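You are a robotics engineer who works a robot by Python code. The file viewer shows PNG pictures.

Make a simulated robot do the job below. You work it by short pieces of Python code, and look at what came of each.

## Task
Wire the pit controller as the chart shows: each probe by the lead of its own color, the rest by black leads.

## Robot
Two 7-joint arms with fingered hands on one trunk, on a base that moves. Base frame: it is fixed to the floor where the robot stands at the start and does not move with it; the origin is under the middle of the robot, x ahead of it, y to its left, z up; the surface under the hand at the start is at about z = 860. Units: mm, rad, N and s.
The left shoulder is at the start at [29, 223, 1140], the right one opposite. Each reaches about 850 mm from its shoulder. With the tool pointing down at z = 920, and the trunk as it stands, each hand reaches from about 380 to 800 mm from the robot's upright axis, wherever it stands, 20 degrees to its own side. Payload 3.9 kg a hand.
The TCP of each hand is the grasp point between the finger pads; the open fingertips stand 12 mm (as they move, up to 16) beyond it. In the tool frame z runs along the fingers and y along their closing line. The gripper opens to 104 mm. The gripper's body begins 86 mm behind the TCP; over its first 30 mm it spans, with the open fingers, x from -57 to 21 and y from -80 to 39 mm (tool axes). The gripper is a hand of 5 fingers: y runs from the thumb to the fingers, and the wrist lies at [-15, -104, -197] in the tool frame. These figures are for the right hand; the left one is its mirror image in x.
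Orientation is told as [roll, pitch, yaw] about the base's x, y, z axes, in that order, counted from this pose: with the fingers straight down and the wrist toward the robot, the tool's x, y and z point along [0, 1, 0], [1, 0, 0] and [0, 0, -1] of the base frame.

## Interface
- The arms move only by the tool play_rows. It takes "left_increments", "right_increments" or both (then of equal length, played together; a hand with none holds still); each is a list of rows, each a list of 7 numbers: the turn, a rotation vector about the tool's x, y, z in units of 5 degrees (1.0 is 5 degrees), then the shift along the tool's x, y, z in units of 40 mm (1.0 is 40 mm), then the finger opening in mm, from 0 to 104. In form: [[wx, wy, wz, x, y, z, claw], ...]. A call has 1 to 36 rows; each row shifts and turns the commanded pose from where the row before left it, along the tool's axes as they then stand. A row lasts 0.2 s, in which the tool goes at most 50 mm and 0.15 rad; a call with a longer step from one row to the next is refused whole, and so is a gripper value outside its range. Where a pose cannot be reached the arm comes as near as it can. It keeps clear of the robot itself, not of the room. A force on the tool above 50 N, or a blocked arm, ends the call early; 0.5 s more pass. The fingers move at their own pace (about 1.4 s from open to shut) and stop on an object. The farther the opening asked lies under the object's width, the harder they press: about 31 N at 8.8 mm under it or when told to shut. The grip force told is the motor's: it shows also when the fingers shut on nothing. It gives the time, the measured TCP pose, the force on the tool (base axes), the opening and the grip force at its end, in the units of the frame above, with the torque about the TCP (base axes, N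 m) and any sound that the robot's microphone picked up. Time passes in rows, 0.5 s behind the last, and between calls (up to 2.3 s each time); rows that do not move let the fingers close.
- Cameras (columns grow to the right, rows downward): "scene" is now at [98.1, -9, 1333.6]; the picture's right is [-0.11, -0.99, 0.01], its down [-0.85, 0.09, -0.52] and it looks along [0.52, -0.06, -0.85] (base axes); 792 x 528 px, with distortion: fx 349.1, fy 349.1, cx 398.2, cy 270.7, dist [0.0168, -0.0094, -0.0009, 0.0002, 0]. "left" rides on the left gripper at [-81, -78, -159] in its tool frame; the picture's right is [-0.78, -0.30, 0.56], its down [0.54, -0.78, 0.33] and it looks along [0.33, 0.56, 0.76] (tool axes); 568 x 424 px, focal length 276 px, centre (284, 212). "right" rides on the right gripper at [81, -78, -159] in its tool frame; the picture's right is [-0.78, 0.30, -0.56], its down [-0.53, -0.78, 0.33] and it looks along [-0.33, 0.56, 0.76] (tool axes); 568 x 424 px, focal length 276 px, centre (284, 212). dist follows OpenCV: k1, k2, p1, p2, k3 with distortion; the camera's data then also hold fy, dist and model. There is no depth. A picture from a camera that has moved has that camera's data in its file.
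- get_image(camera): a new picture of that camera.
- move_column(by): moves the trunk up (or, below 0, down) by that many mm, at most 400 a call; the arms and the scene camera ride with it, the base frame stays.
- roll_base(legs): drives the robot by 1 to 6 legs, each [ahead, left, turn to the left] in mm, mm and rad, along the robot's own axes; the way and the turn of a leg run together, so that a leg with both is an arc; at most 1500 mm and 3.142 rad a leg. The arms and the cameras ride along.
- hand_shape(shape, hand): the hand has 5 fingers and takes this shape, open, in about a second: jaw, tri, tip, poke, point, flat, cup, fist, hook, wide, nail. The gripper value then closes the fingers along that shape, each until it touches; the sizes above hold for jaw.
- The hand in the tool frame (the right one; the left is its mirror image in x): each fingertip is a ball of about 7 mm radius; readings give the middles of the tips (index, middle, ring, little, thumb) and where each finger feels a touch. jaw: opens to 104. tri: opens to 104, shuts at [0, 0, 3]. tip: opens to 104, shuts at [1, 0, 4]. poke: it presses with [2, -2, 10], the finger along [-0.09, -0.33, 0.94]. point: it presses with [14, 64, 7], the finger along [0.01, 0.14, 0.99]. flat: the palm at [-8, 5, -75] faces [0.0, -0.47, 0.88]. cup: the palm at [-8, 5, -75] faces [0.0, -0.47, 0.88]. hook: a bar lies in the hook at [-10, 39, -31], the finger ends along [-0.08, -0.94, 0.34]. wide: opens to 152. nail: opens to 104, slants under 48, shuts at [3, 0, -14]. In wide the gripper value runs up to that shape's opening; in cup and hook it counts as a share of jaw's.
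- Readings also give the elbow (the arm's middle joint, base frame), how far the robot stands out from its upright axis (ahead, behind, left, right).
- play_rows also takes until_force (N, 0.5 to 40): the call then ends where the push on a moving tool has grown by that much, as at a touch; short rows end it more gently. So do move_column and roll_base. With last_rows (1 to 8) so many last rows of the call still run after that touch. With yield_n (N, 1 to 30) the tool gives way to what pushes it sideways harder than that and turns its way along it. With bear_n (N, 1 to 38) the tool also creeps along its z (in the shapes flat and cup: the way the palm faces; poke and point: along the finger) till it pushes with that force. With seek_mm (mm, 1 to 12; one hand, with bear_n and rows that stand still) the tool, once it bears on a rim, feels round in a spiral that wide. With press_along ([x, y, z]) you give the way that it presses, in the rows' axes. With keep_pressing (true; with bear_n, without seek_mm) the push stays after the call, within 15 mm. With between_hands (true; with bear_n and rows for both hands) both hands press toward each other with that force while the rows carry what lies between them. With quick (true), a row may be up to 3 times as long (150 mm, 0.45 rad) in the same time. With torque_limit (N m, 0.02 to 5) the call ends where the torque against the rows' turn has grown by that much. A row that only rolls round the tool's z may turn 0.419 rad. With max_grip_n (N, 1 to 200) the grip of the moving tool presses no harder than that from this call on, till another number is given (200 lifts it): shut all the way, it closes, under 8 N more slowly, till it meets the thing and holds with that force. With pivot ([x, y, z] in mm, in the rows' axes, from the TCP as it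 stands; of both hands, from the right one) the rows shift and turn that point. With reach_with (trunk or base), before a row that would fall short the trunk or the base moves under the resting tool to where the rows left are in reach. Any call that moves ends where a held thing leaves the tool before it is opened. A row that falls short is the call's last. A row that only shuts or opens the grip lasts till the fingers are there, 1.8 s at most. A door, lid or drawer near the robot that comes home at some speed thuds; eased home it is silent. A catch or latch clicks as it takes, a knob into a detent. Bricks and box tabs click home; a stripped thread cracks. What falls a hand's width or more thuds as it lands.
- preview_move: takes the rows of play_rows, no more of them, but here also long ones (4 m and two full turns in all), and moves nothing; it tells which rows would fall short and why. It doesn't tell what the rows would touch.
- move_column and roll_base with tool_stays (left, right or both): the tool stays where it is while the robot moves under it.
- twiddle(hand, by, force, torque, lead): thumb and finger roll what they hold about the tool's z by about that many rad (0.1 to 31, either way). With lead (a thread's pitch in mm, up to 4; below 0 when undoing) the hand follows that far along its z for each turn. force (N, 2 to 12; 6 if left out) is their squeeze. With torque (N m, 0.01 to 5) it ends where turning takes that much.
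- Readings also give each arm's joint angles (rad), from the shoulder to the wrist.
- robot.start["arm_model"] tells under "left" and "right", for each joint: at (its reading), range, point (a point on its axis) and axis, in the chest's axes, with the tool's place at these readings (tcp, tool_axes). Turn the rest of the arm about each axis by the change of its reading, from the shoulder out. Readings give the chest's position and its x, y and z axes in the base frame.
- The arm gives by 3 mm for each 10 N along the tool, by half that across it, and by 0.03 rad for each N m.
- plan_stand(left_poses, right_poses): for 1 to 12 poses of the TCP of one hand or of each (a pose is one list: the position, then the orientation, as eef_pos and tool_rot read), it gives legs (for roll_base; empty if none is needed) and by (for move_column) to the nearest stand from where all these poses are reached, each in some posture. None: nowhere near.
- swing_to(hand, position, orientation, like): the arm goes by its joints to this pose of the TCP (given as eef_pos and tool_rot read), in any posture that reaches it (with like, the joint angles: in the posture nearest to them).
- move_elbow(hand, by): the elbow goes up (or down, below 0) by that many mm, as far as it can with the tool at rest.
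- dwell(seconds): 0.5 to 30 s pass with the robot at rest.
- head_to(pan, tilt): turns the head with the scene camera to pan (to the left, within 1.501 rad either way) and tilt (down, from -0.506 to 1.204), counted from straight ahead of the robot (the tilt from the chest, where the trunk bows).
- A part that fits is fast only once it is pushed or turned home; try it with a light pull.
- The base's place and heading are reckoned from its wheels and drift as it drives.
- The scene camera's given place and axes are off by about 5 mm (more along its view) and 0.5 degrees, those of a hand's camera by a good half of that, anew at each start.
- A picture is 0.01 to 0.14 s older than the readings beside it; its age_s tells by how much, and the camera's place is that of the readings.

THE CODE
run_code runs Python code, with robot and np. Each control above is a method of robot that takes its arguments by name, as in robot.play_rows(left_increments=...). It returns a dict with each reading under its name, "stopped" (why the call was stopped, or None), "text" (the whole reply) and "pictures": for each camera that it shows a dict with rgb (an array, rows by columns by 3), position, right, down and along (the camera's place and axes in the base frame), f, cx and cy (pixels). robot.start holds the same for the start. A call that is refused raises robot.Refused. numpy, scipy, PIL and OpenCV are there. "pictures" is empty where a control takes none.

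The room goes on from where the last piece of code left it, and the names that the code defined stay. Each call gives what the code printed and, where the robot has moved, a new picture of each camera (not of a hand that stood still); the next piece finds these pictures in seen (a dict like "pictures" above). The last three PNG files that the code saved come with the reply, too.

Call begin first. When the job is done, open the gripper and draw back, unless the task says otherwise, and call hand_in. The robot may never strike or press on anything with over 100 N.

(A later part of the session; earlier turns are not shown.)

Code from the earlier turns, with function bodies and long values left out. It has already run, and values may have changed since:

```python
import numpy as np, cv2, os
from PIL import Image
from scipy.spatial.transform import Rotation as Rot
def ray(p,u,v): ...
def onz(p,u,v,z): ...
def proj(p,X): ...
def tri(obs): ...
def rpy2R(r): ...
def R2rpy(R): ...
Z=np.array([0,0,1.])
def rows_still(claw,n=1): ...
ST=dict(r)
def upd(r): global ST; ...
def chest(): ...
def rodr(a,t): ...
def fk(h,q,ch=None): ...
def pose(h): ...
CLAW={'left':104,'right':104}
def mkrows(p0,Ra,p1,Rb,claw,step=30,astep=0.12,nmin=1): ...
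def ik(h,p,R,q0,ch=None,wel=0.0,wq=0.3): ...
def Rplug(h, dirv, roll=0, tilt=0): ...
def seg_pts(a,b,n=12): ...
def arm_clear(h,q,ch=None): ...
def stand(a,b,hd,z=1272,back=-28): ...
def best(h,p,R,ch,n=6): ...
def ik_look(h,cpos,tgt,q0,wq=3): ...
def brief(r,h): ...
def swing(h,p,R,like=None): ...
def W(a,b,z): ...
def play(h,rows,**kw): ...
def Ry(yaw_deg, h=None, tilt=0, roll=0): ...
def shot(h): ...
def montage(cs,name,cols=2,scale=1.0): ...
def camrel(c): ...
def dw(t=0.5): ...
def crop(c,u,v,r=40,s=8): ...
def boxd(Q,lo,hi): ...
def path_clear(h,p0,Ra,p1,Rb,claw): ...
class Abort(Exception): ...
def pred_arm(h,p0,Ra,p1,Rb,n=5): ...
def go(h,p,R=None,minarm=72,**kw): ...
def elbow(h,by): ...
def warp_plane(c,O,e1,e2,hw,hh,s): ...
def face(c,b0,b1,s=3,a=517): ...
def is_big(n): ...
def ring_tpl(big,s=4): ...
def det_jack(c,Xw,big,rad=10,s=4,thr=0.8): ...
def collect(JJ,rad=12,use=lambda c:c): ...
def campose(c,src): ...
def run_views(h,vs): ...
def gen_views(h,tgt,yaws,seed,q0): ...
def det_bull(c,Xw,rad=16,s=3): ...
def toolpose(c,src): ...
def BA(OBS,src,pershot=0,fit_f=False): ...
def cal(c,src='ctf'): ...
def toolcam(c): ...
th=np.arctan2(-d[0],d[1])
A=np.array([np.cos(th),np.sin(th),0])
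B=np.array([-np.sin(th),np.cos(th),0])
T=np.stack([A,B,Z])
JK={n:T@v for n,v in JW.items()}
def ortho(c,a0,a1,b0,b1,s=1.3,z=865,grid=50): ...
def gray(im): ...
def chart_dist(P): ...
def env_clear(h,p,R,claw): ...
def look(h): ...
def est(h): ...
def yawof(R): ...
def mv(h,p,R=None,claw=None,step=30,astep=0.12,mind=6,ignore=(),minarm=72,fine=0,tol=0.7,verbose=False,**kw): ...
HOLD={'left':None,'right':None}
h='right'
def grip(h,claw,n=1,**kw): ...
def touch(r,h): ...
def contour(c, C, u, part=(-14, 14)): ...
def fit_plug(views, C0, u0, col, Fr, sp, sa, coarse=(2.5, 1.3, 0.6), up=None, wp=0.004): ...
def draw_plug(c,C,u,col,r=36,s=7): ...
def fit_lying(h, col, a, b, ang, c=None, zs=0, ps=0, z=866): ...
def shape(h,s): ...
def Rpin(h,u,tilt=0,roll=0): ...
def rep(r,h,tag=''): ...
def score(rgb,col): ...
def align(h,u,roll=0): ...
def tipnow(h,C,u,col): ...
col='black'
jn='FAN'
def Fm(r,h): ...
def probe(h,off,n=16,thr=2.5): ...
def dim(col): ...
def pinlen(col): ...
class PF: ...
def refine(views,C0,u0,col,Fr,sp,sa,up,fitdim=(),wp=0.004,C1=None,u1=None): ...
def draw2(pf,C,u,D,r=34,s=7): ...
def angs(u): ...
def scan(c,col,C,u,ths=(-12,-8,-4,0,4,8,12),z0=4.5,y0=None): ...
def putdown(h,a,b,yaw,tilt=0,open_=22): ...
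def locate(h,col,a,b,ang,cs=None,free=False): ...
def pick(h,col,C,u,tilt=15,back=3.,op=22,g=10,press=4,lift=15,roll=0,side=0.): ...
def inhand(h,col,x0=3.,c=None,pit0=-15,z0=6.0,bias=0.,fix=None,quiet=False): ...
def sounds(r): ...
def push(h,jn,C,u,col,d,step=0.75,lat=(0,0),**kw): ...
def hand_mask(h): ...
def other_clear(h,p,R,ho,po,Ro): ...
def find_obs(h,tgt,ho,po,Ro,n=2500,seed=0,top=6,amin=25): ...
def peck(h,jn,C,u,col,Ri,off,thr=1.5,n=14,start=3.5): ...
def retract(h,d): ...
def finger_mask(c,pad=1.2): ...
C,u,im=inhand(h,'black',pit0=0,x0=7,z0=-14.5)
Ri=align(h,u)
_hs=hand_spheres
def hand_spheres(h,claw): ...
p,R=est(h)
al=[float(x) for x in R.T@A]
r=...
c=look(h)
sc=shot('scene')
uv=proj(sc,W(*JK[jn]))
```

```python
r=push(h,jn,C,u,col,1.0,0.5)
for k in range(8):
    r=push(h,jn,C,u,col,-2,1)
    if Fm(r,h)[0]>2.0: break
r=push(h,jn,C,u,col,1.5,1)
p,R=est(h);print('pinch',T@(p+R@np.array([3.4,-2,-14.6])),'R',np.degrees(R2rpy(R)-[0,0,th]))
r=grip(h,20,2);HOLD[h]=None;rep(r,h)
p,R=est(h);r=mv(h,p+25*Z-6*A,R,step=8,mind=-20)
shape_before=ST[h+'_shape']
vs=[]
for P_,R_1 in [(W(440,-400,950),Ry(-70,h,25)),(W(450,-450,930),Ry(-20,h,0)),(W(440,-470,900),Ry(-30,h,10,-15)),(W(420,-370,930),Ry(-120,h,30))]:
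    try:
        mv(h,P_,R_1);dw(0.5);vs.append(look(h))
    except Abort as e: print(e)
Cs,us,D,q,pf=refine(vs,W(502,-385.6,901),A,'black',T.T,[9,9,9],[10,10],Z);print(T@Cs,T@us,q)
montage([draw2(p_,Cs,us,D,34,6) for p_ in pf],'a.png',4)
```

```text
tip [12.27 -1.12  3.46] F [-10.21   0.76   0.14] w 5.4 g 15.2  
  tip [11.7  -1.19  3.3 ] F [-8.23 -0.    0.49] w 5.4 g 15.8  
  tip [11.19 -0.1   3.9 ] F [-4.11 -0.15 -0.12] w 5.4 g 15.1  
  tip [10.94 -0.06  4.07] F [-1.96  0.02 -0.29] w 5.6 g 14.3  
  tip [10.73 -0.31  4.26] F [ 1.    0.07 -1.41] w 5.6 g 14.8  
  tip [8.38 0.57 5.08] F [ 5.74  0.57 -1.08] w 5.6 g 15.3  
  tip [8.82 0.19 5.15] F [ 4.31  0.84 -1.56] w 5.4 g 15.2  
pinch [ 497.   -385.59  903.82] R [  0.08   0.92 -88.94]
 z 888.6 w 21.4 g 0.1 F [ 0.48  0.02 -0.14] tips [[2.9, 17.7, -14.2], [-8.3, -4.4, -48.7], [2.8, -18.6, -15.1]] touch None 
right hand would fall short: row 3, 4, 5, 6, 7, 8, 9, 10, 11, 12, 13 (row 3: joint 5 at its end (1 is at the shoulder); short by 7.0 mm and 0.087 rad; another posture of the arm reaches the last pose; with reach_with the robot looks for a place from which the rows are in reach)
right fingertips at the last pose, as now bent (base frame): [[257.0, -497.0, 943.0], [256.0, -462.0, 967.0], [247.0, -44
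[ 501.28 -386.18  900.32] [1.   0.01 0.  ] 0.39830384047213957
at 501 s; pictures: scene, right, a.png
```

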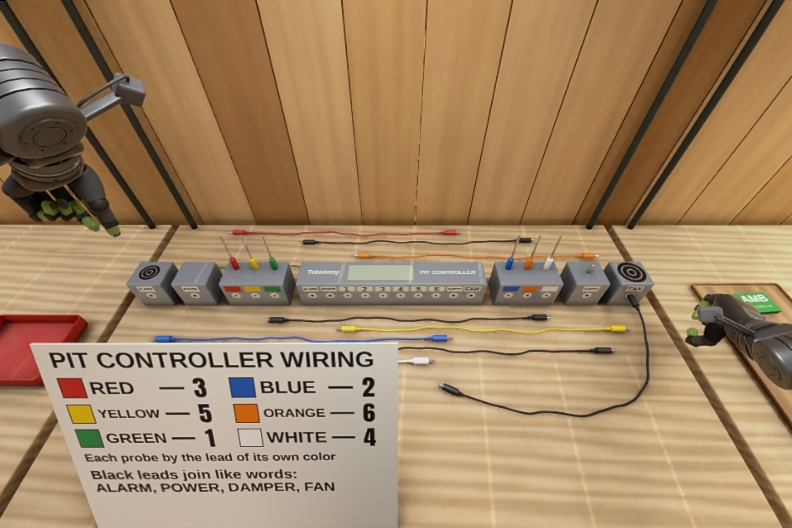

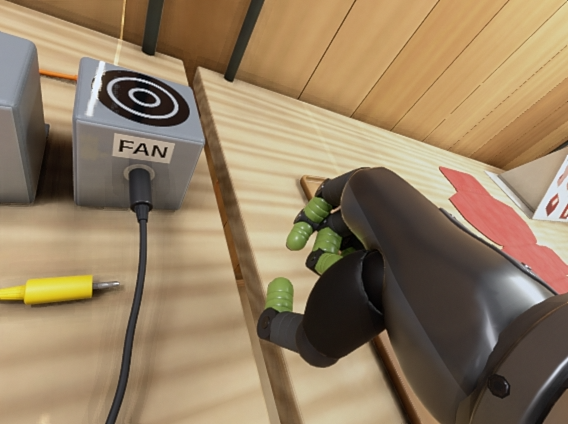

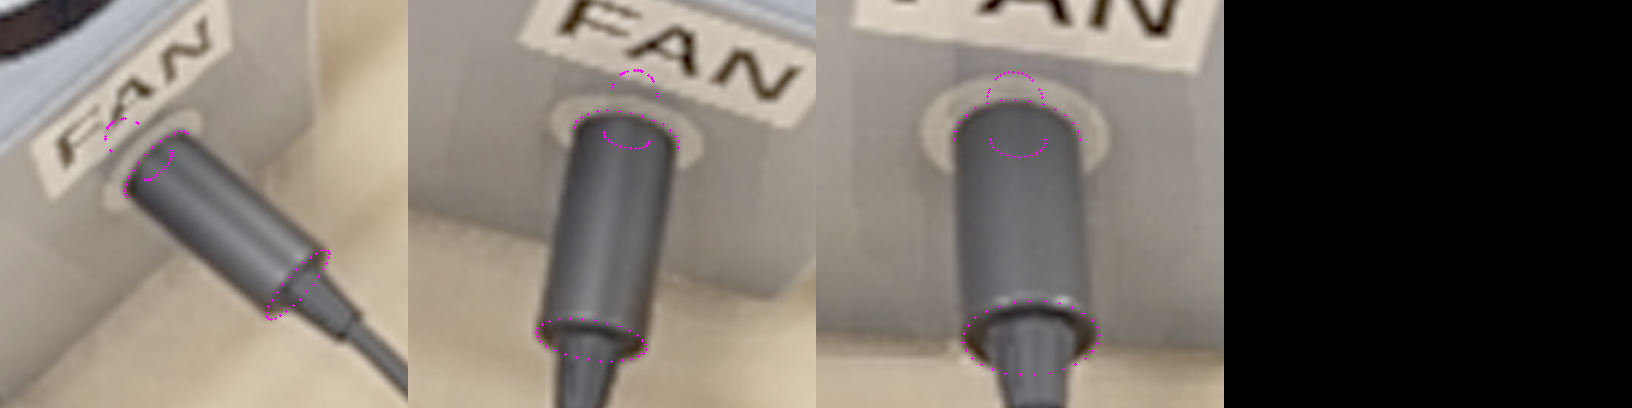

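```python
def rep(r,h,tag=''):
    print(tag,'z %.1f'%r[h+'_eef_pos'][2],'w',r[h+'_gripper_width'],'g',r[h+'_grasp_force'],'F',Fm(r,h),'touch',[t for t in (touch(r,h) or []) if t],(r['stopped'] or '')[:60],sounds(r) or '')
def SG(h): return 1 if h=='right' else -1
def hover(h,a,b,ang,z=915,tilt=0,roll=0,claw=22,**kw):
    u=np.cos(np.radians(ang))*A+np.sin(np.radians(ang))*B
    return mv(h,W(a,b,z)-12*u,Rpin(h,u,tilt,roll),claw=claw,**kw)
def npick(h,col,C,u,tilt=4,back=4.,op=22,roll=0,lift=18):
    assert ST[h+'_shape']=='nail'
    Rg=Rpin(h,u,tilt,roll);tgt=C-back*u;pg=tgt-Rg@np.array([2.8*SG(h),-0.7,-14.3]);pg[2]+=13
    p,R=est(h)
    if np.linalg.norm((p-pg)[:2])>8 or Rot.from_matrix(R.T@Rg).magnitude()>0.1: mv(h,np.r_[pg[:2],max(min(p[2],pg[2]+35),pg[2]+12)],Rg,claw=op,mind=2)
    mv(h,pg,Rg,claw=op,fine=2,step=10,mind=1,ignore=('table',))
    p,R=est(h);r=play(h,mkrows(p,R,p-18*Z,R,op,step=2),until_force=2.0);rep(r,h,'touch')
    dn=[float(x) for x in Rg.T@(-Z)]
    r=play(h,rows_still(op,2),bear_n=2.5,press_along=dn);ca=look(h)
    CLAW[h]=0;r=play(h,rows_still(0,3),bear_n=2.5,press_along=dn,max_grip_n=6);rep(r,h,'shut');cb=look(h);HOLD[h]=col
    p,R=est(h);r=play(h,mkrows(p,R,p+lift*Z,R,0,step=6)+rows_still(0,2));rep(r,h,'lift')
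    zax=(Rg.T@(tgt-ca['P']))[2]
    print('axis z in tool at pick %.1f'%zax)
    o=inhand(h,col,pit0=-tilt,x0=2.8+back,z0=-13.3,c=ca,quiet=True);GR[h]=dict(tilt=tilt,x0=2.8+back,raw0=angs(o[1])[1])
    o2=inhand(h,col,pit0=-tilt,x0=2.8+back,z0=-13.3);print('flat raw pitch %.1f (true %.1f)'%(GR[h]['raw0'],-tilt))
    return [o[2],o2[2]]
GR={}
r=mv(h,W(400,-420,960),Ry(-50,h,0));r=mv(h,W(390,-330,940),Ry(-120,h,0))
r=hover(h,405,-301,-90)
C,u,ims=locate(h,'black',405,-301,-90)
ims+=npick(h,'black',C,u,roll=0)
montage([cv2.resize(i,(384,384)) for i in ims],'a.png',3)
```

```text
plug [ 404.62 -300.46  866.  ] ang -91.5 pitch 0.0 q 0.33
 refined [ 404.67 -300.32  866.  ] ang -90.6 pitch 0.0 q 0.28
touch z 852.4 w 23.3 g 0.0 F [-0.88 -0.21  0.4 ] touch [] stopped in row 8 (right hand): the force on the tool changed 
shut z 852.7 w 9.5 g 6.2 F [-0.19  0.21  3.03] touch [[4.2, 7.1, -12.5], [3.0, -7.1, -16.1]]  
lift z 870.1 w 7.6 g 6.2 F [-0.15  0.    0.07] touch [[4.0, 4.6, -13.6], [2.7, -6.8, -15.3]]  
axis z in tool at pick -12.5
inhand C [  7.44  -1.62 -12.94] yaw -2.4 pitch -3.4 (raw -3.4) tip [ 30.47  -2.58 -11.55] scan [0.46 0.43 0.4  0.39 0.41 0.47 0.56]
flat raw pitch -1.9 (true -4.0)
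at 516 s; pictures: scene, right, a.png
```

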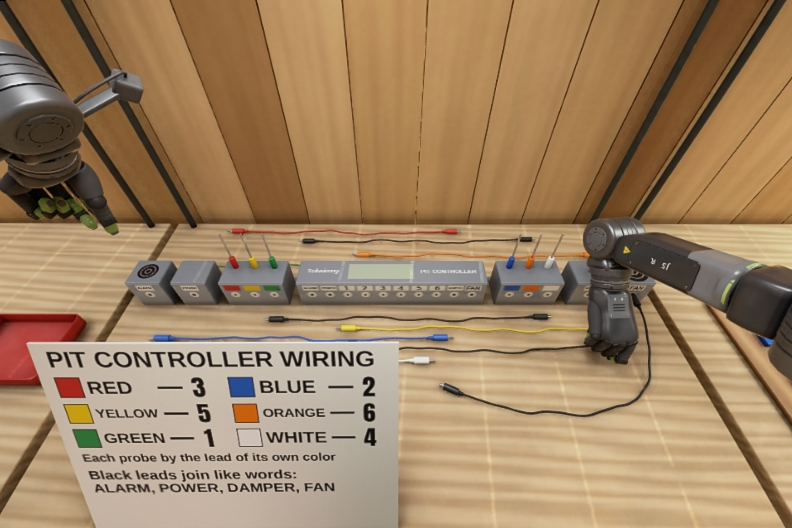

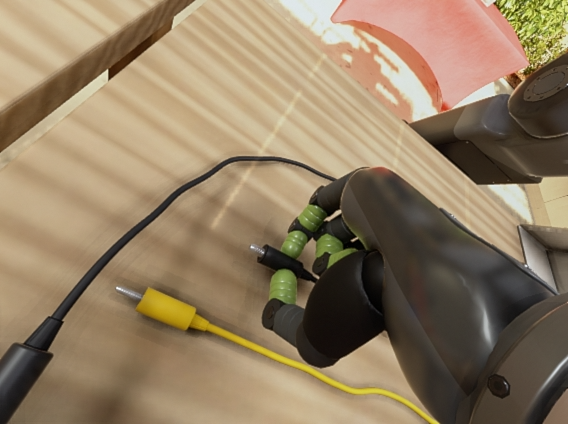

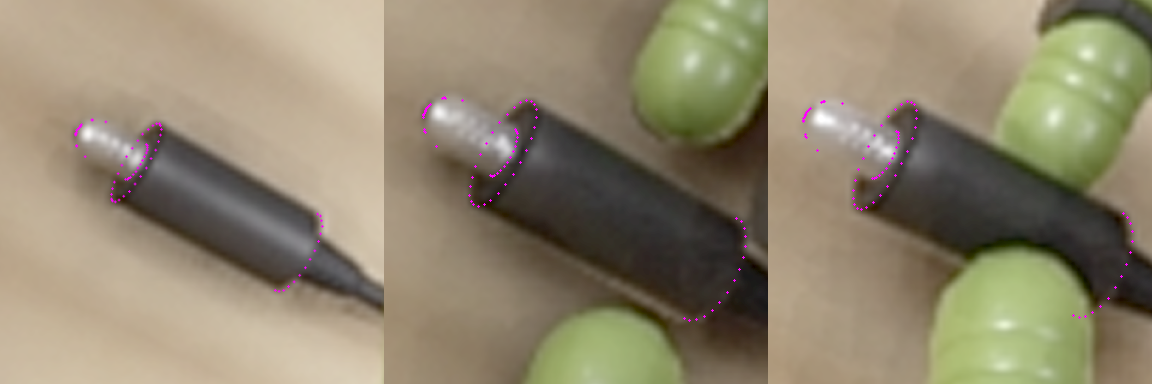

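```python
r=mv(h,W(360,-420,930),Ry(-185,h,4),step=15)
r=mv(h,W(270,-530,1100),Ry(-185,h,20),step=15);rep(r,h)
```

```text
Traceback (most recent call last):
  File "code63", line 3, in <module>
    r=mv(h,W(270,-530,1100),Ry(-185,h,20),step=15);rep(r,h)
  File "code32", line 48, in mv
    if 'every row is in reach' not in pv['text']: raise Abort(pv['text'][:400])
                                                  ^^^^^^^^^^^^^^^^^^^^^^^^^^^^^
Abort: right hand would fall short: row 14, 15 (row 14: joint 3, 6 at its end (1 is at the shoulder); short by 7.0 mm and 0.0 rad; another posture of the arm reaches the last pose; with reach_with the robot looks for a place from which the rows are in reach)
right fingertips at the last pose, as now bent (base frame): [[69.0, -584.0, 1114.0], [91.0, -564.0, 1151.0], [101.0, -550.0, 1152.0], [107.0, -538.
at 519 s; pictures: scene, right
```

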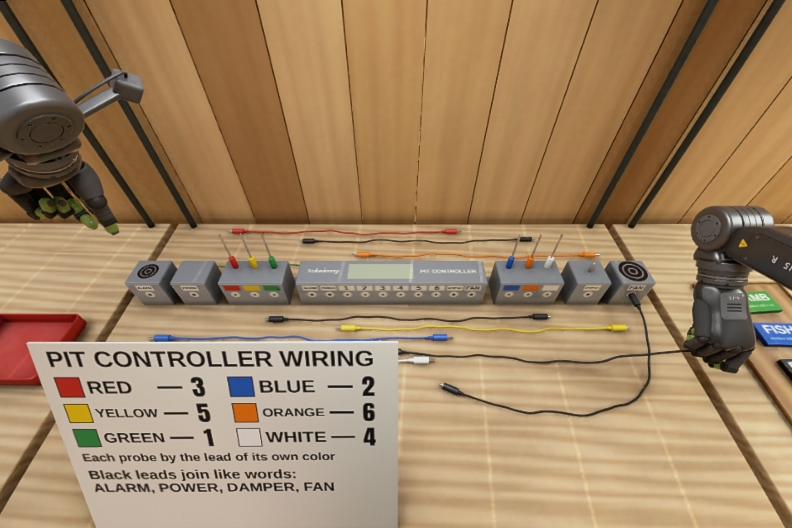

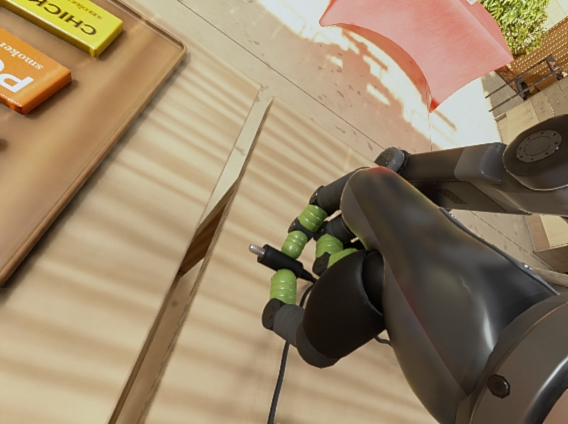

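```python
r=mv(h,W(320,-540,1000),Ry(-140,h,15),step=15)
r=mv(h,W(300,-570,1130),Ry(-100,h,15),step=15);rep(r,h)
```

```text
z 1128.5 w 7.7 g 5.8 F [-0.57 -0.2  -0.2 ] touch [[4.2, 4.6, -13.4], [3.5, -7.5, -15.4]]
at 524 s; pictures: scene, right
```

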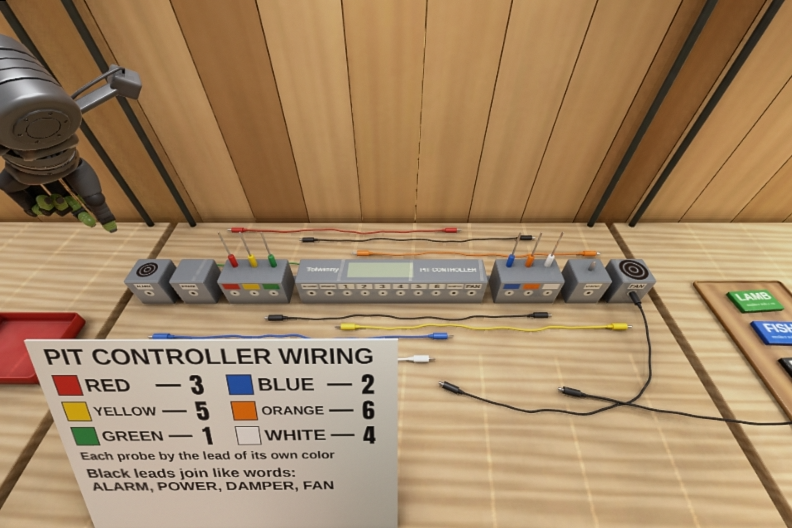

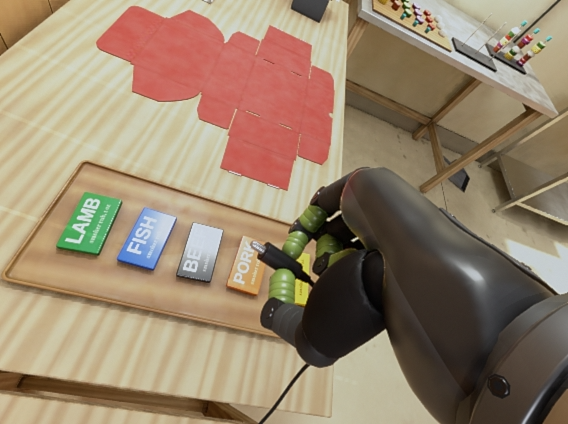

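```python
AIM={'right':np.array([0.,0.]),'left':np.array([0.,0.])}
def prep(h,col,jn,roll=0,back=38,bias=-2.0,step=15):
    g=GR[h];R=Ry(-90*SG(h),h,0,roll);R=Rot.from_rotvec(B*np.radians(-g['tilt'])).as_matrix()@R
    tipg=np.array([SG(h)*(g['x0']+14+pinlen(col)),-1.5,-13.3+np.radians(g['tilt'])*27])
    r=mv(h,W(*JK[jn])-back*A+8*Z-R@tipg,R,step=step,astep=0.1);r=dw(0.6)
    C,u,im=inhand(h,col,pit0=-g['tilt'],x0=g['x0'],z0=-13.0,bias=bias);g.update(C=C,u=u,roll=roll,jn=jn,col=col)
    return im
def tipoff(h): g=GR[h];return tipnow(h,g['C'],g['u'],g['col'])-JK[g['jn']]
def approach(h,off=(0,0),thr=2.5):
    g=GR[h];C,u,col,jn=g['C'],g['u'],g['col'],g['jn'];Ri=align(h,u,g['roll']);tip=C+u*(14+pinlen(col));g['Ri']=Ri
    mv(h,W(*JK[jn])-4*A+W(0,*(AIM[h]+off))-Ri@tip,Ri,fine=2,tol=0.6,step=10,mind=-2)
    t0=tipoff(h);p,R=est(h)
    r=play(h,mkrows(p,R,p+(pinlen(col)+5)*A,R,0,step=1.0),until_force=thr);r=dw(0.5);t=tipoff(h)
    print('approach from',t0,'to',t,'F',Fm(r,h),'touch',[x for x in (touch(r,h) or []) if x]);return t
def seek(h,mm=4,bear=9,g=14):
    p,R=est(h);r=play(h,rows_still(0,4),bear_n=bear,seek_mm=mm,press_along=[float(x) for x in R.T@A],max_grip_n=g);t=tipoff(h)
    print('seek',t,'F',Fm(r,h),'w',r[h+'_gripper_width'],(r['stopped'] or '')[28:110],sounds(r) or '');return t,r
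def snapin(h,fmax=20,n=14,g=16):
    G=GR[h];log=[]
    for k in range(n):
        p,R=est(h);r=play(h,mkrows(p,R,p+1.5*A,R,0,step=0.75)+rows_still(0,2),max_grip_n=g);F=Fm(r,h);log.append('%.1f:%.1f'%(tipoff(h)[0],-F[0]))
        if sounds(r) or F[0]<-fmax or r['stopped']: break
    print('push',' '.join(log),'| tip',tipoff(h),'F',F,'w',r[h+'_gripper_width'],sounds(r),r['stopped'] or '');return any('snap' in s for s in sounds(r))
def pulltest(h,want=2.5):
    log=[]
    for k in range(10):
        p,R=est(h);r=play(h,mkrows(p,R,p-1.8*A,R,0,step=0.9)+rows_still(0,2));F=Fm(r,h);t=tipoff(h);log.append('%.1f:%.1f'%(t[0],F[0]))
        if abs(F[0])<3: GR[h]['seat']=(t,F)
        if F[0]>want or sounds(r): break
    print('pull',' '.join(log),'| tip',t,'F',F,sounds(r) or '')
    ok=F[0]>want and not sounds(r)
    if ok: p,R=est(h);r=play(h,mkrows(p,R,p+F[0]/1.5*A,R,0,step=1.5)+rows_still(0,1))
    return ok
def letgo(h,op=19,up=35):
    r=grip(h,op,2);HOLD[h]=None;p,R=est(h)
    r=play(h,mkrows(p,R,p-14*R[:,2]-2*A,R,op,step=5)+mkrows(p,R,p+(up-14)*Z-12*A,R,op,step=10))
    if r['stopped'] or sounds(r): rep(r,h,'letgo')
def insert(h):
    t=approach(h);ok=False
    if t[0]<4.5:
        retract(h,2.0);t,r=seek(h);ok=any('snap' in s for s in sounds(r))
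        if t[0]<5 and not ok: print('NOT IN');return False
    if not ok: ok=snapin(h)
    if not ok: print('NO SNAP');return False
    if not pulltest(h): print('PULL FAILED');return False
    letgo(h);DONE[GR[h]['jn']]=GR[h]['col'];print('SEATED',GR[h]['jn'],GR[h].get('seat'));return True
DONE={'FAN':'black'}
r=mv(h,W(380,-380,1060),Ry(-90,h,10),step=15)
im=prep(h,'black','DAMPER',roll=15);Image.fromarray(im).save('a.png')
insert(h)
```

```text
inhand C [  7.75  -1.9  -12.84] yaw -2.9 pitch -2.1 (raw -0.1) tip [ 30.81  -3.06 -12.  ] scan [0.94 0.87 0.77 0.71 0.77 0.91 1.13]
approach from [-4.25  0.31  0.66] to [ 1.46 -0.25  1.  ] F [-1.66  0.4   0.48] touch [[3.1, 4.0, -14.9], [3.1, -7.6, -14.4]]
seek [ 6.67 -2.11  6.62] F [-5.57  0.66  0.08] w 4.6 ): it sank and bears again, or is held from two sides; the commanded pose is now t 
push 6.5:5.8 7.2:8.0 7.3:10.4 7.5:12.3 9.0:15.5 11.9:15.6 12.3:16.2 12.5:16.0 14.2:18.3 14.7:18.9 15.7:18.8 18.4:19.0 19.6:19.4 19.8:20.9 | tip [19.78 -2.37  4.93] F [-20.88   3.     0.44] w 5.1 [] 
NO SNAP
at 573 s; pictures: scene, right, a.png
```

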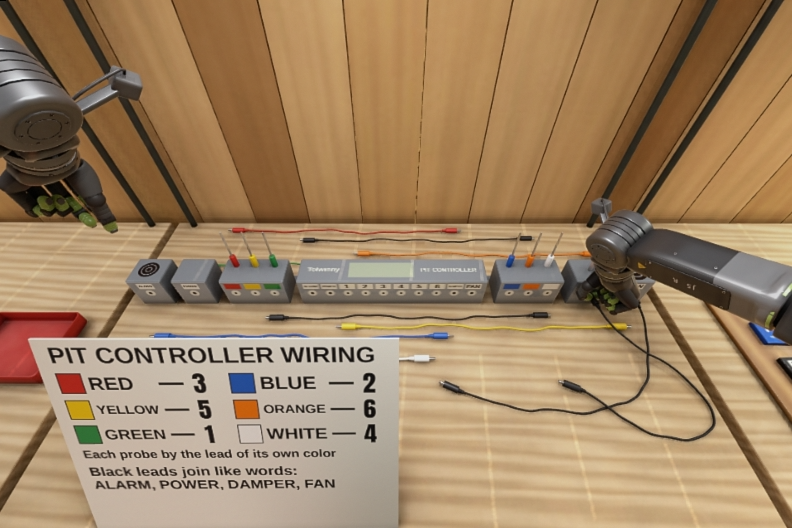

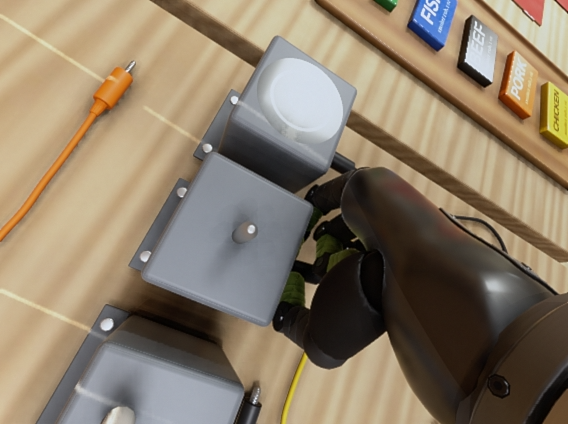

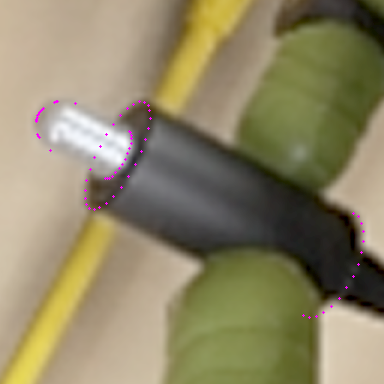

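```python
rep(r if False else dw(0.5),h)
c1_=look(h)
ok=pulltest(h);rep(dw(0.5),h)
c2_=look(h)
montage([crop(c1_,300,270,40,7),crop(c2_,300,270,40,7)],'a.png')
```

```text
z 888.3 w 5.1 g 15.5 F [-21.03   2.95   0.53] touch [[4.7, 4.1, -13.3], [-1.7, -6.9, -15.7]]  
pull 19.7:-18.6 19.3:-15.2 19.3:-11.3 19.0:-9.3 17.2:-5.9 17.3:-3.0 17.0:-1.0 17.3:2.1 16.7:6.1 | tip [16.74 -1.56  4.94] F [ 6.14  0.95 -2.3 ] 
 z 887.7 w 4.7 g 16.1 F [ 0.97  0.58 -2.13] touch [[4.0, 3.9, -13.0], [-2.2, -7.4, -15.6]]
at 585 s; pictures: scene, left, a.png
```

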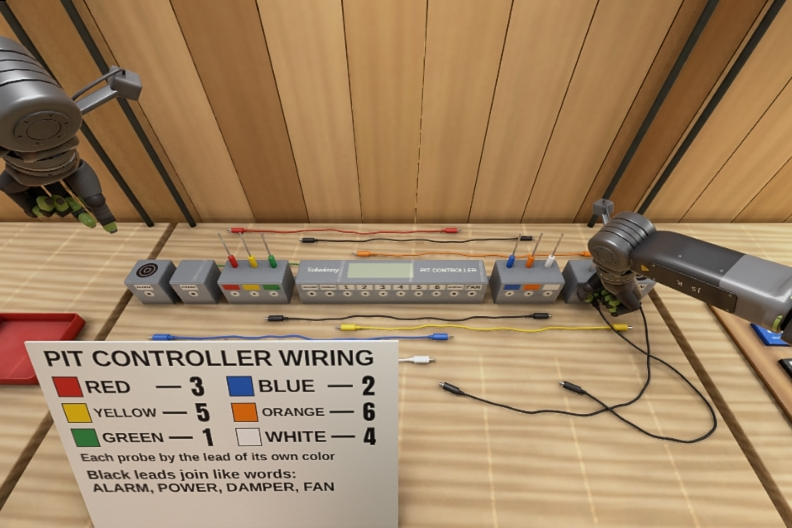

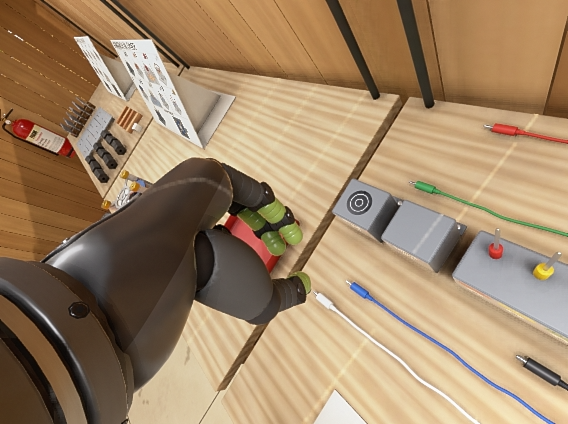

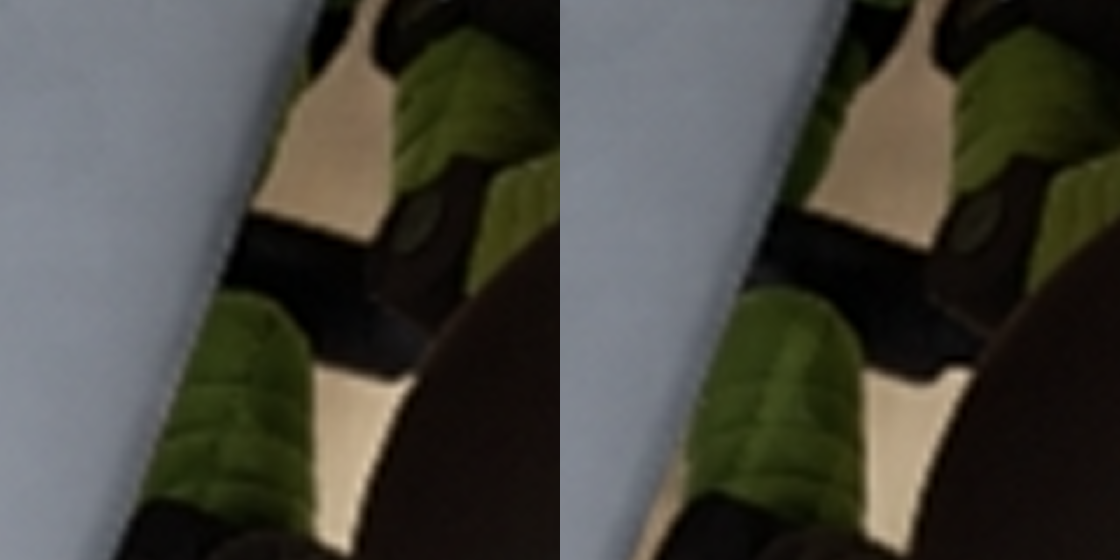

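```python
letgo(h)
def inspect(h,jn,col,views=None):
    b=JK[jn][1];s=SG(h);vs=[]
    for P_,R_1 in views or [(W(440,b-15*s,950),Ry(-70*s,h,25)),(W(455,b-60*s,940),Ry(-30*s,h,0))]:
        try: mv(h,P_,R_1);dw(0.5);vs.append(look(h))
        except Abort as e: print(e)
    C0=W(*JK[jn])-15*A
    C1,u1,q=fit_plug(vs,C0,A,col,T.T,[6,3,3],[8,8])
    Cs,us,D,q,pf=refine(vs,C0,A,col,T.T,[9,3,3],[10,10],Z,C1=C1,u1=u1);t=T@us
    print(jn,'front face at',T@(Cs+13.8*us)-JK[jn],'yaw %.1f pitch %.1f q %.2f'%(np.degrees(np.arcsin(t[1])),np.degrees(np.arcsin(t[2])),q))
    return Cs,us,[draw2(p_,Cs,us,D,34,6) for p_ in pf]
Cs,us,ims=inspect(h,'DAMPER','black');montage(ims,'a.png')
```

```text
DAMPER front face at [-3.23 -1.58 -2.58] yaw 3.0 pitch -3.5 q 0.39
at 593 s; pictures: scene, right, a.png
```

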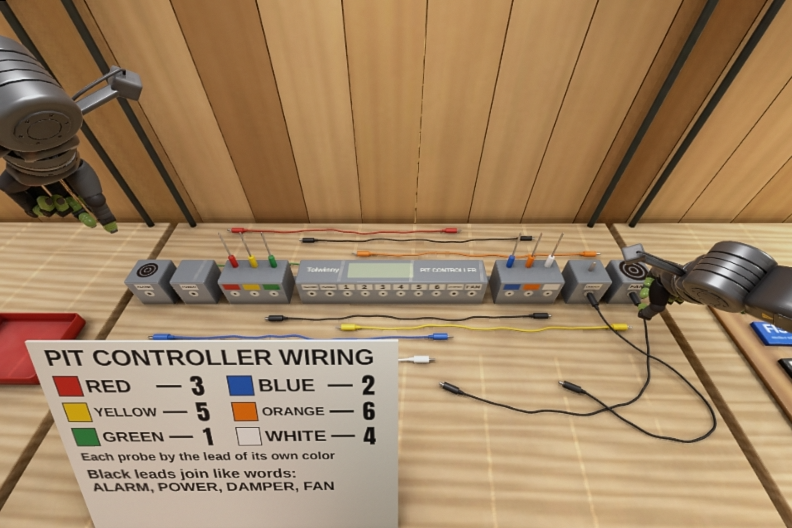

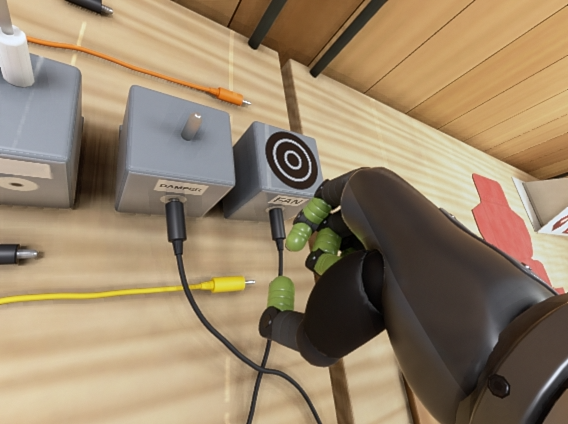

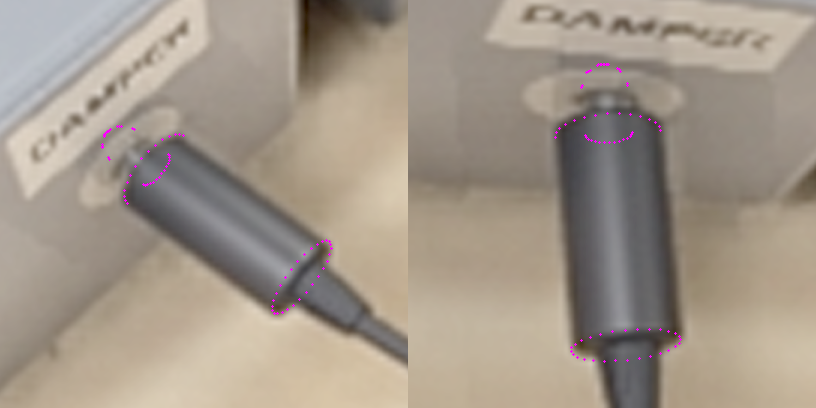

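```python
def regrasp(h,jn,col,gap,roll=0,tilt=4,back=4,dz=0.0,db=0.0,op=20,g=14):
    R=Rot.from_rotvec(B*np.radians(-tilt)).as_matrix()@Ry(-90*SG(h),h,0,roll)
    pin=np.array([3.2*SG(h),-1.2,-14.0]);Cw=W(*JK[jn])-(gap+13.8)*A;pg=Cw-back*A+db*B+dz*Z-R@pin
    mv(h,pg-45*R[:,2]-15*A,R,claw=op);mv(h,pg-16*R[:,2],R,fine=1,mind=-2);mv(h,pg,R,fine=2,tol=0.6,mind=-2,step=6)
    r=grip(h,0,4,max_grip_n=g);HOLD[h]=col;rep(r,h,'regrasp')
    u=R.T@A;GR[h].update(C=pin+back*u,u=u,roll=roll,jn=jn,col=col,tilt=tilt,x0=3.2+back,Ri=R);print(tipoff(h))
regrasp(h,'DAMPER','black',4.5,dz=0.5)
for k in range(10):
    r=push(h,'DAMPER',GR[h]['C'],GR[h]['u'],'black',1.5,0.75)
    if sounds(r) or Fm(r,h)[0]<-16: break
```

```text
regrasp z 885.8 w 6.7 g 14.4 F [-0.98 -0.14 -0.01] touch [[3.5, 4.7, -15.2], [2.9, -7.6, -14.5]]  
[ 5.28 -1.34 -0.26]
  tip [ 6.01 -1.2   0.43] F [-4.05  0.04 -0.32] w 6.6 g 13.5  
  tip [ 5.69 -1.28  0.23] F [-4.65 -0.83 -0.05] w 6.6 g 14.1  
  tip [ 6.88 -0.91  0.46] F [-8.07 -0.53  0.2 ] w 6.2 g 14.0  
  tip [ 8.01 -1.03  0.47] F [-9.41 -0.37  0.01] w 6.2 g 13.9  
  tip [ 8.01 -1.03  0.47] F [-8.82 -0.39 -0.28] w 6.2 g 14.2  
  tip [ 9.26 -1.2   1.  ] F [-9.56  0.26 -0.33] w 6.1 g 14.1  ['heard: snap']
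at 608 s; pictures: scene, right
```

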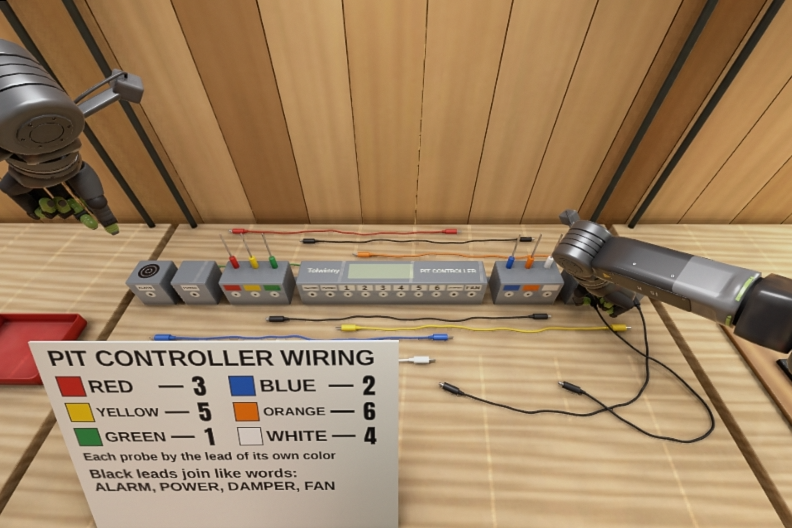

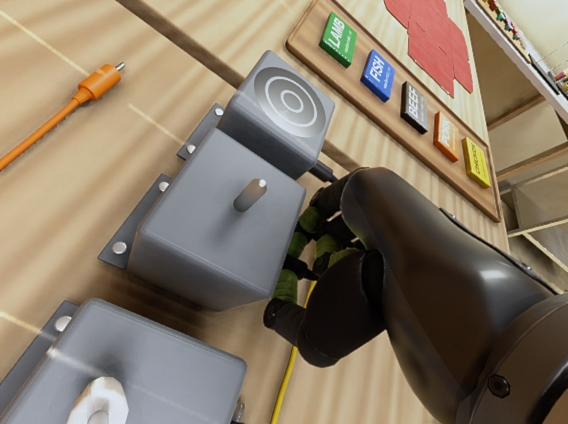

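```python
def profile(h,n,d,fmax=12,stop_sound=True,dmax=None,dmin=None):
    log=[]
    for k in range(n):
        p,R=est(h);r=play(h,mkrows(p,R,p+d*A,R,0,step=0.8)+rows_still(0,3));F=Fm(r,h);t=tipoff(h);log.append('%.1f:%.1f(%.1f,%.1f)%s'%(t[0],-F[0],F[1],F[2],'S' if sounds(r) else ''))
        if (stop_sound and sounds(r)) or abs(F[0])>fmax or (dmax is not None and t[0]>dmax) or (dmin is not None and t[0]<dmin): break
    print(' '.join(log),'| tip',t);return r
r=profile(h,20,-2,18,False,dmin=-3)
t_out=tipoff(h);base=t_out[1:].copy();g=GR[h];tip=g['C']+g['u']*(14+pinlen('black'))
def goto_off(h,off,d=-2.5):
    g=GR[h];tip=g['C']+g['u']*(14+pinlen(g['col']))
    mv(h,W(*JK[g['jn']])+W(d,*off)-g['Ri']@tip,g['Ri'],fine=2,tol=0.5,step=6,mind=-3)
for off in [(0,0),(0,2),(0,-2),(2,0)]:
    goto_off(h,base+off);print('off',off);r=profile(h,8,1.2,4.5);r=profile(h,10,-2.5,18,False,dmin=-2)
```

```text
9.1:7.9(-0.2,-0.3) 8.0:4.4(-0.7,-0.0) 7.5:2.4(-0.5,-0.1) 6.5:-2.1(0.5,-0.3) 6.6:-7.0(0.9,0.0) 4.6:-8.5(0.4,0.0) 2.9:-9.2(-1.1,0.2) -2.4:0.2(-0.4,0.1)S -3.8:-0.0(-0.2,0.2) | tip [-3.81  0.23  0.58]
off (0, 0)
-1.0:-0.1(0.0,-0.0) -0.4:1.7(0.1,0.5) 0.1:2.7(-0.3,0.1) 1.2:3.3(-0.1,0.4) 2.2:4.6(-0.3,-0.1) | tip [ 2.25 -0.9  -0.27]
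0.9:1.3(-0.6,-0.1) -0.9:-0.5(0.1,0.1) -3.1:0.0(0.2,0.1) | tip [-3.12 -0.08  0.72]
off (0, 2)
-0.7:0.1(-0.2,-0.3) 0.5:1.8(-0.8,-0.5) 1.8:3.7(-0.5,-0.2) 2.0:3.9(-0.6,-0.4) 2.2:5.2(-0.5,-0.3) | tip [ 2.19 -1.46  2.38]
1.6:3.3(-0.5,-1.0) 1.4:-1.1(0.5,-0.8) -2.0:0.2(-0.1,0.2) | tip [-2.   -0.42  2.64]
off (0, -2)
-1.2:-0.2(0.3,-0.2) 0.0:1.8(-0.2,-0.2) 0.1:2.8(-0.7,-0.1) 1.0:4.1(-0.8,0.3) 2.6:4.0(0.1,0.3) 3.0:5.6(-0.2,0.1) | tip [ 3.    0.27 -0.73]
2.5:1.4(-0.5,0.0) 0.1:-1.0(-1.0,0.3) -2.7:0.3(-0.0,-0.1) | tip [-2.67  0.97 -1.08]
off (2, 0)
-2.0:0.0(-0.2,0.0) -0.3:0.2(-0.4,0.0) 0.4:0.2(-0.0,-0.1) 1.0:3.3(-0.7,0.3) 0.9:4.8(-1.3,-0.3) | tip [0.87 1.65 0.76]
0.4:3.4(-0.7,0.0) -2.1:0.1(0.2,-0.4) | tip [-2.08  2.6   0.79]
at 668 s; pictures: scene, right
```

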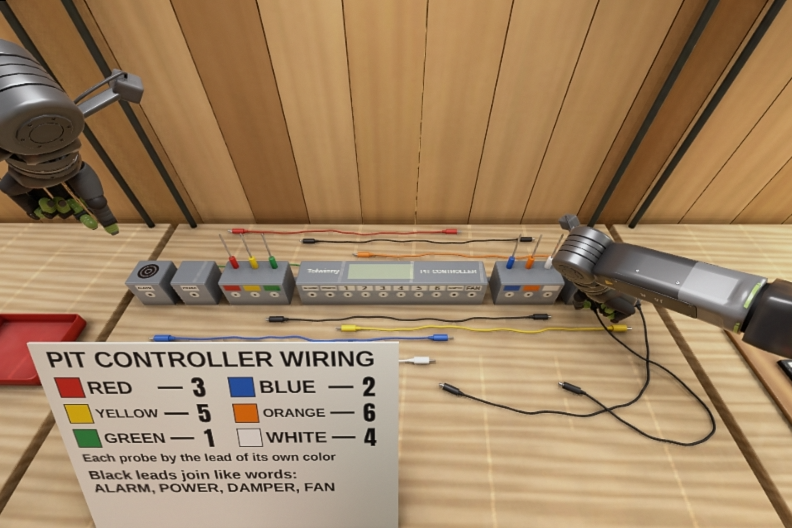

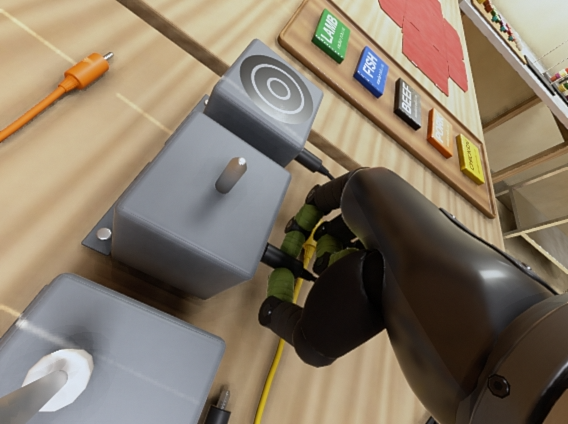

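```python
def drive(h,g=16,fmax=16,fchk=7.5,need=2.0,n=24):
    # push straight; returns 'snap', 'rim' or 'jam'
    log=[];d0=None;res='jam';G=GR[h];Lp=pinlen(G['col'])
    for k in range(n):
        p,R=est(h);r=play(h,mkrows(p,R,p+1.5*A,R,0,step=0.75)+rows_still(0,2),max_grip_n=g);F=Fm(r,h);t=tipoff(h);f=-F[0]
        log.append('%.1f:%.1f'%(t[0],f)+('(%.1f,%.1f)'%(F[1],F[2]) if np.hypot(F[1],F[2])>1 else ''))
        if d0 is None and f>1.2: d0=t[0]-f*0.2
        if r['stopped']: res='stop';break
        if any('snap' in s for s in sounds(r)): res='snap';break
        if d0 is not None and f>fchk and t[0]-d0-0.22*f<need-0.8: res='rim';break
        if f>fmax or t[0]>Lp+6.5: break
    print(res,' '.join(log),'| tip',t,'w',r[h+'_gripper_width'],sounds(r) or '',r['stopped'] or '');return res
goto_off(h,(-0.5,0.5))
res=drive(h)
if res=='snap':
    if pulltest(h): letgo(h);DONE['DAMPER']='black'
```

```text
rim -1.2:0.2 -1.1:3.1 -1.2:5.7 0.6:7.6 | tip [0.61 0.03 0.28] w 6.1
at 674 s; pictures: scene
```

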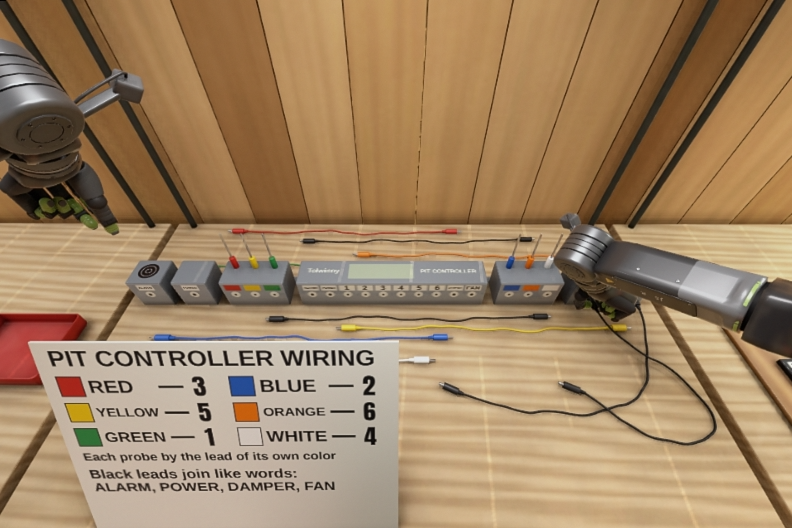

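```python
r=retract(h,8);p,R=est(h);r=mv(h,p-25*A,R,step=10);ims=[]
print(GR[h]['C'],angs(GR[h]['u']),GR[h]['C']+GR[h]['u']*23.1)
for k in range(4):
    r=dw(1.5);rep(r,h);C,u,im=inhand(h,'black',pit0=-4,x0=7,z0=-14.5);ims.append(im)
montage(ims,'a.png',4)
```

```text
[  7.19  -1.2  -13.72] (np.float64(1.4070864954418286e-14), np.float64(-3.999999999999999)) [ 30.23  -1.2  -12.11]
 z 885.8 w 5.9 g 16.6 F [ 0.08  0.06 -0.3 ] touch [[3.4, 4.3, -14.2], [3.5, -8.2, -15.0]]  
inhand C [  7.64  -1.43 -14.57] yaw -0.4 pitch -2.5 (raw -2.5) tip [ 30.72  -1.59 -13.57] scan [0.98 0.93 0.86 0.83 0.85 0.94 1.04]
 z 885.8 w 5.9 g 16.0 F [ 0.04  0.   -0.04] touch [[4.1, 3.8, -14.3], [4.0, -7.8, -15.0]]  
inhand C [  7.63  -1.43 -14.56] yaw -0.4 pitch -2.5 (raw -2.5) tip [ 30.7   -1.61 -13.54] scan [0.87 0.82 0.76 0.73 0.76 0.84 0.94]
 z 885.8 w 5.8 g 16.0 F [-0.04 -0.01 -0.21] touch [[5.4, 3.8, -15.2], [3.6, -7.8, -15.3]]  
inhand C [  8.19  -2.7  -15.24] yaw -17.7 pitch 0.6 (raw 0.6) tip [ 30.2   -9.73 -15.48] scan [0.91 0.84 0.75 0.68 0.69 0.84 1.08]
 z 885.8 w 5.9 g 16.0 F [ 0.11  0.17 -0.09] touch [[7.3, 4.0, -14.3], [5.6, -7.5, -14.8]]  
inhand C [  9.14  -2.3  -14.99] yaw -8.6 pitch 0.9 (raw 0.9) tip [ 31.98  -5.74 -15.37] scan [0.73 0.67 0.59 0.53 0.55 0.68 0.9 ]
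at 683 s; pictures: scene, right, a.png
```

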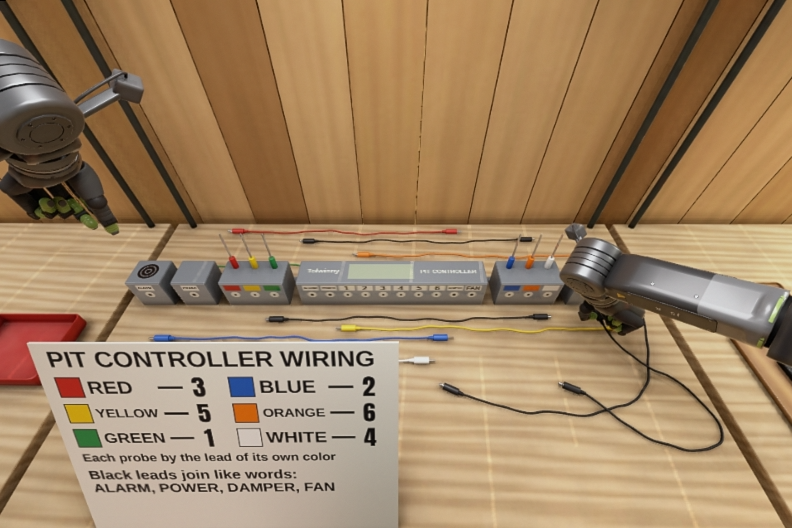

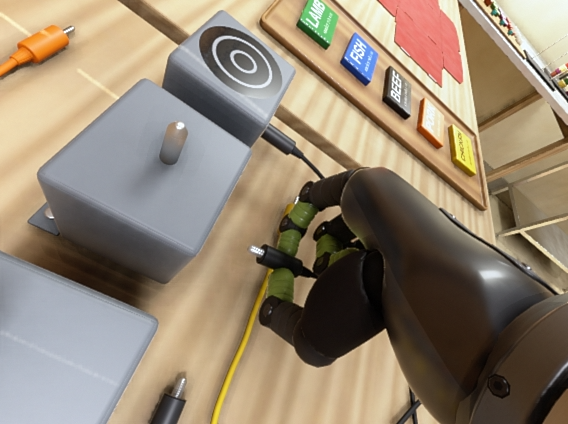

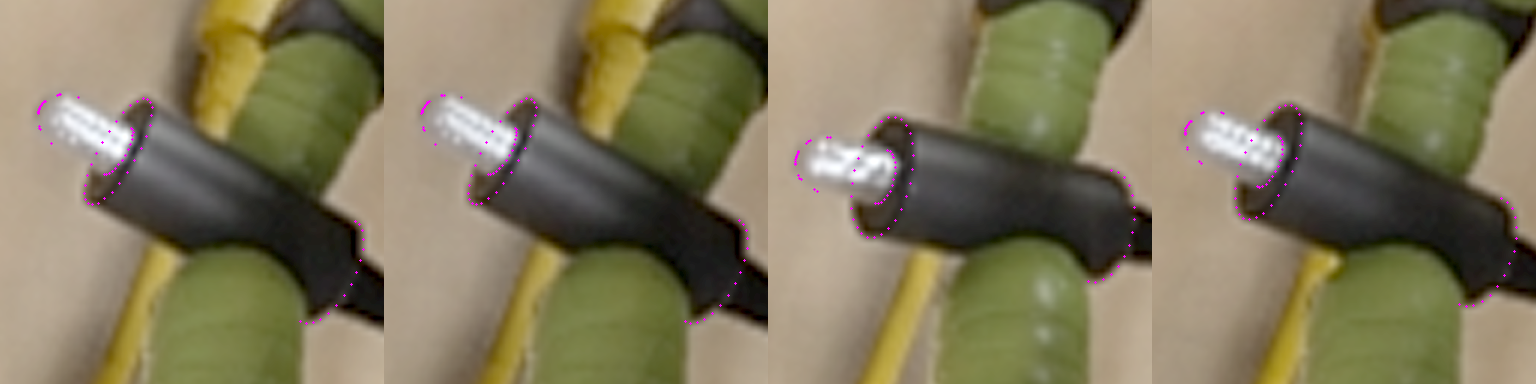

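```python
def drive(h,g1=7,g2=14,fmax=17,n=26,st=1.2):
    log=[];G=GR[h];Lp=pinlen(G['col']);fs=[];g=g1;res='jam';entered=False
    for k in range(n):
        p,R=est(h);r=play(h,mkrows(p,R,p+st*A,R,0,step=0.7)+rows_still(0,3),max_grip_n=g);F=Fm(r,h);t=tipoff(h);f=-F[0];fs.append(f)
        log.append('%.1f:%.1f'%(t[0],f)+('(%.1f,%.1f)'%(F[1],F[2]) if np.hypot(F[1],F[2])>1 else ''))
        if r['stopped']: res='stop';break
        if any('snap' in s for s in sounds(r)): res='snap';break
        if not entered:
            nc=sum(x>1.0 for x in fs)
            if f>5.2 and nc<=3 and t[0]<3.2: res='rim';break
            if (f>3.5 and nc>=4) or (f>5.2) or t[0]>4.5: entered=True;g=g2;log.append('G');grip(h,0,2,max_grip_n=g)
        if f>fmax or t[0]>Lp+6.5: break
    print(res,' '.join(log),'| tip',t,'w',r[h+'_gripper_width'],sounds(r) or '',r['stopped'] or '');return res
def reaim(h,bias=-2.0,z0=-13.8,show=False):
    g=GR[h];prev=None
    for k in range(4):
        dw(1.0);C,u,im=inhand(h,g['col'],pit0=angs(g['u'])[1] if 'u' in g else -g['tilt'],x0=g['x0'],z0=z0,bias=bias,quiet=True)
        tip=C+u*(14+pinlen(g['col']))
        if prev is not None and abs(tip[1]-prev[1])<0.6: break
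        prev=tip
    print('inhand C',C,'yaw %.1f pitch %.1f'%angs(u),'tip',tip,'tries',k+1)
    g.update(C=C,u=u,Ri=align(h,u,g['roll']));return im
r=grip(h,0,5,max_grip_n=7);rep(r,h)
im=reaim(h,z0=-14.5);Image.fromarray(im).save('a.png')
goto_off(h,(-0.3,0.6),-2)
res=drive(h)
if res=='snap':
    if pulltest(h): letgo(h);DONE['DAMPER']='black'
```

```text
z 885.8 w 6.8 g 6.9 F [ 0.11 -0.1   0.22] touch [[4.3, 4.1, -13.7], [4.9, -8.1, -14.6]]  
inhand C [  7.3   -1.21 -14.21] yaw 1.6 pitch -4.4 tip [ 30.32  -0.57 -12.43] tries 2
snap -1.0:-0.1 1.2:0.5 1.7:1.5(-1.2,-0.2) 2.8:3.0(-1.1,-0.4) 2.9:3.1(-1.2,-0.1) 3.3:4.1(-1.4,-0.0) G 3.0:5.4(-2.5,-0.2) 4.2:7.0(-2.8,-0.4) 4.3:7.9(-2.1,-0.5) 4.2:9.2(-2.4,-0.6) 4.9:11.6(-1.1,-0.4) 5.7:13.3 6.1:13.8(-1.2,-0.8) 9.5:11.1(-1.6,-0.4) | tip [ 9.49 -1.    0.54] w 6.2 ['heard: snap'] 
pull 9.3:-8.9 8.6:-6.5 8.3:-3.0 7.9:-1.3 7.4:2.7 | tip [ 7.36 -0.52  1.04] F [ 2.69 -0.41 -0.69]
at 715 s; pictures: scene, right, a.png
```

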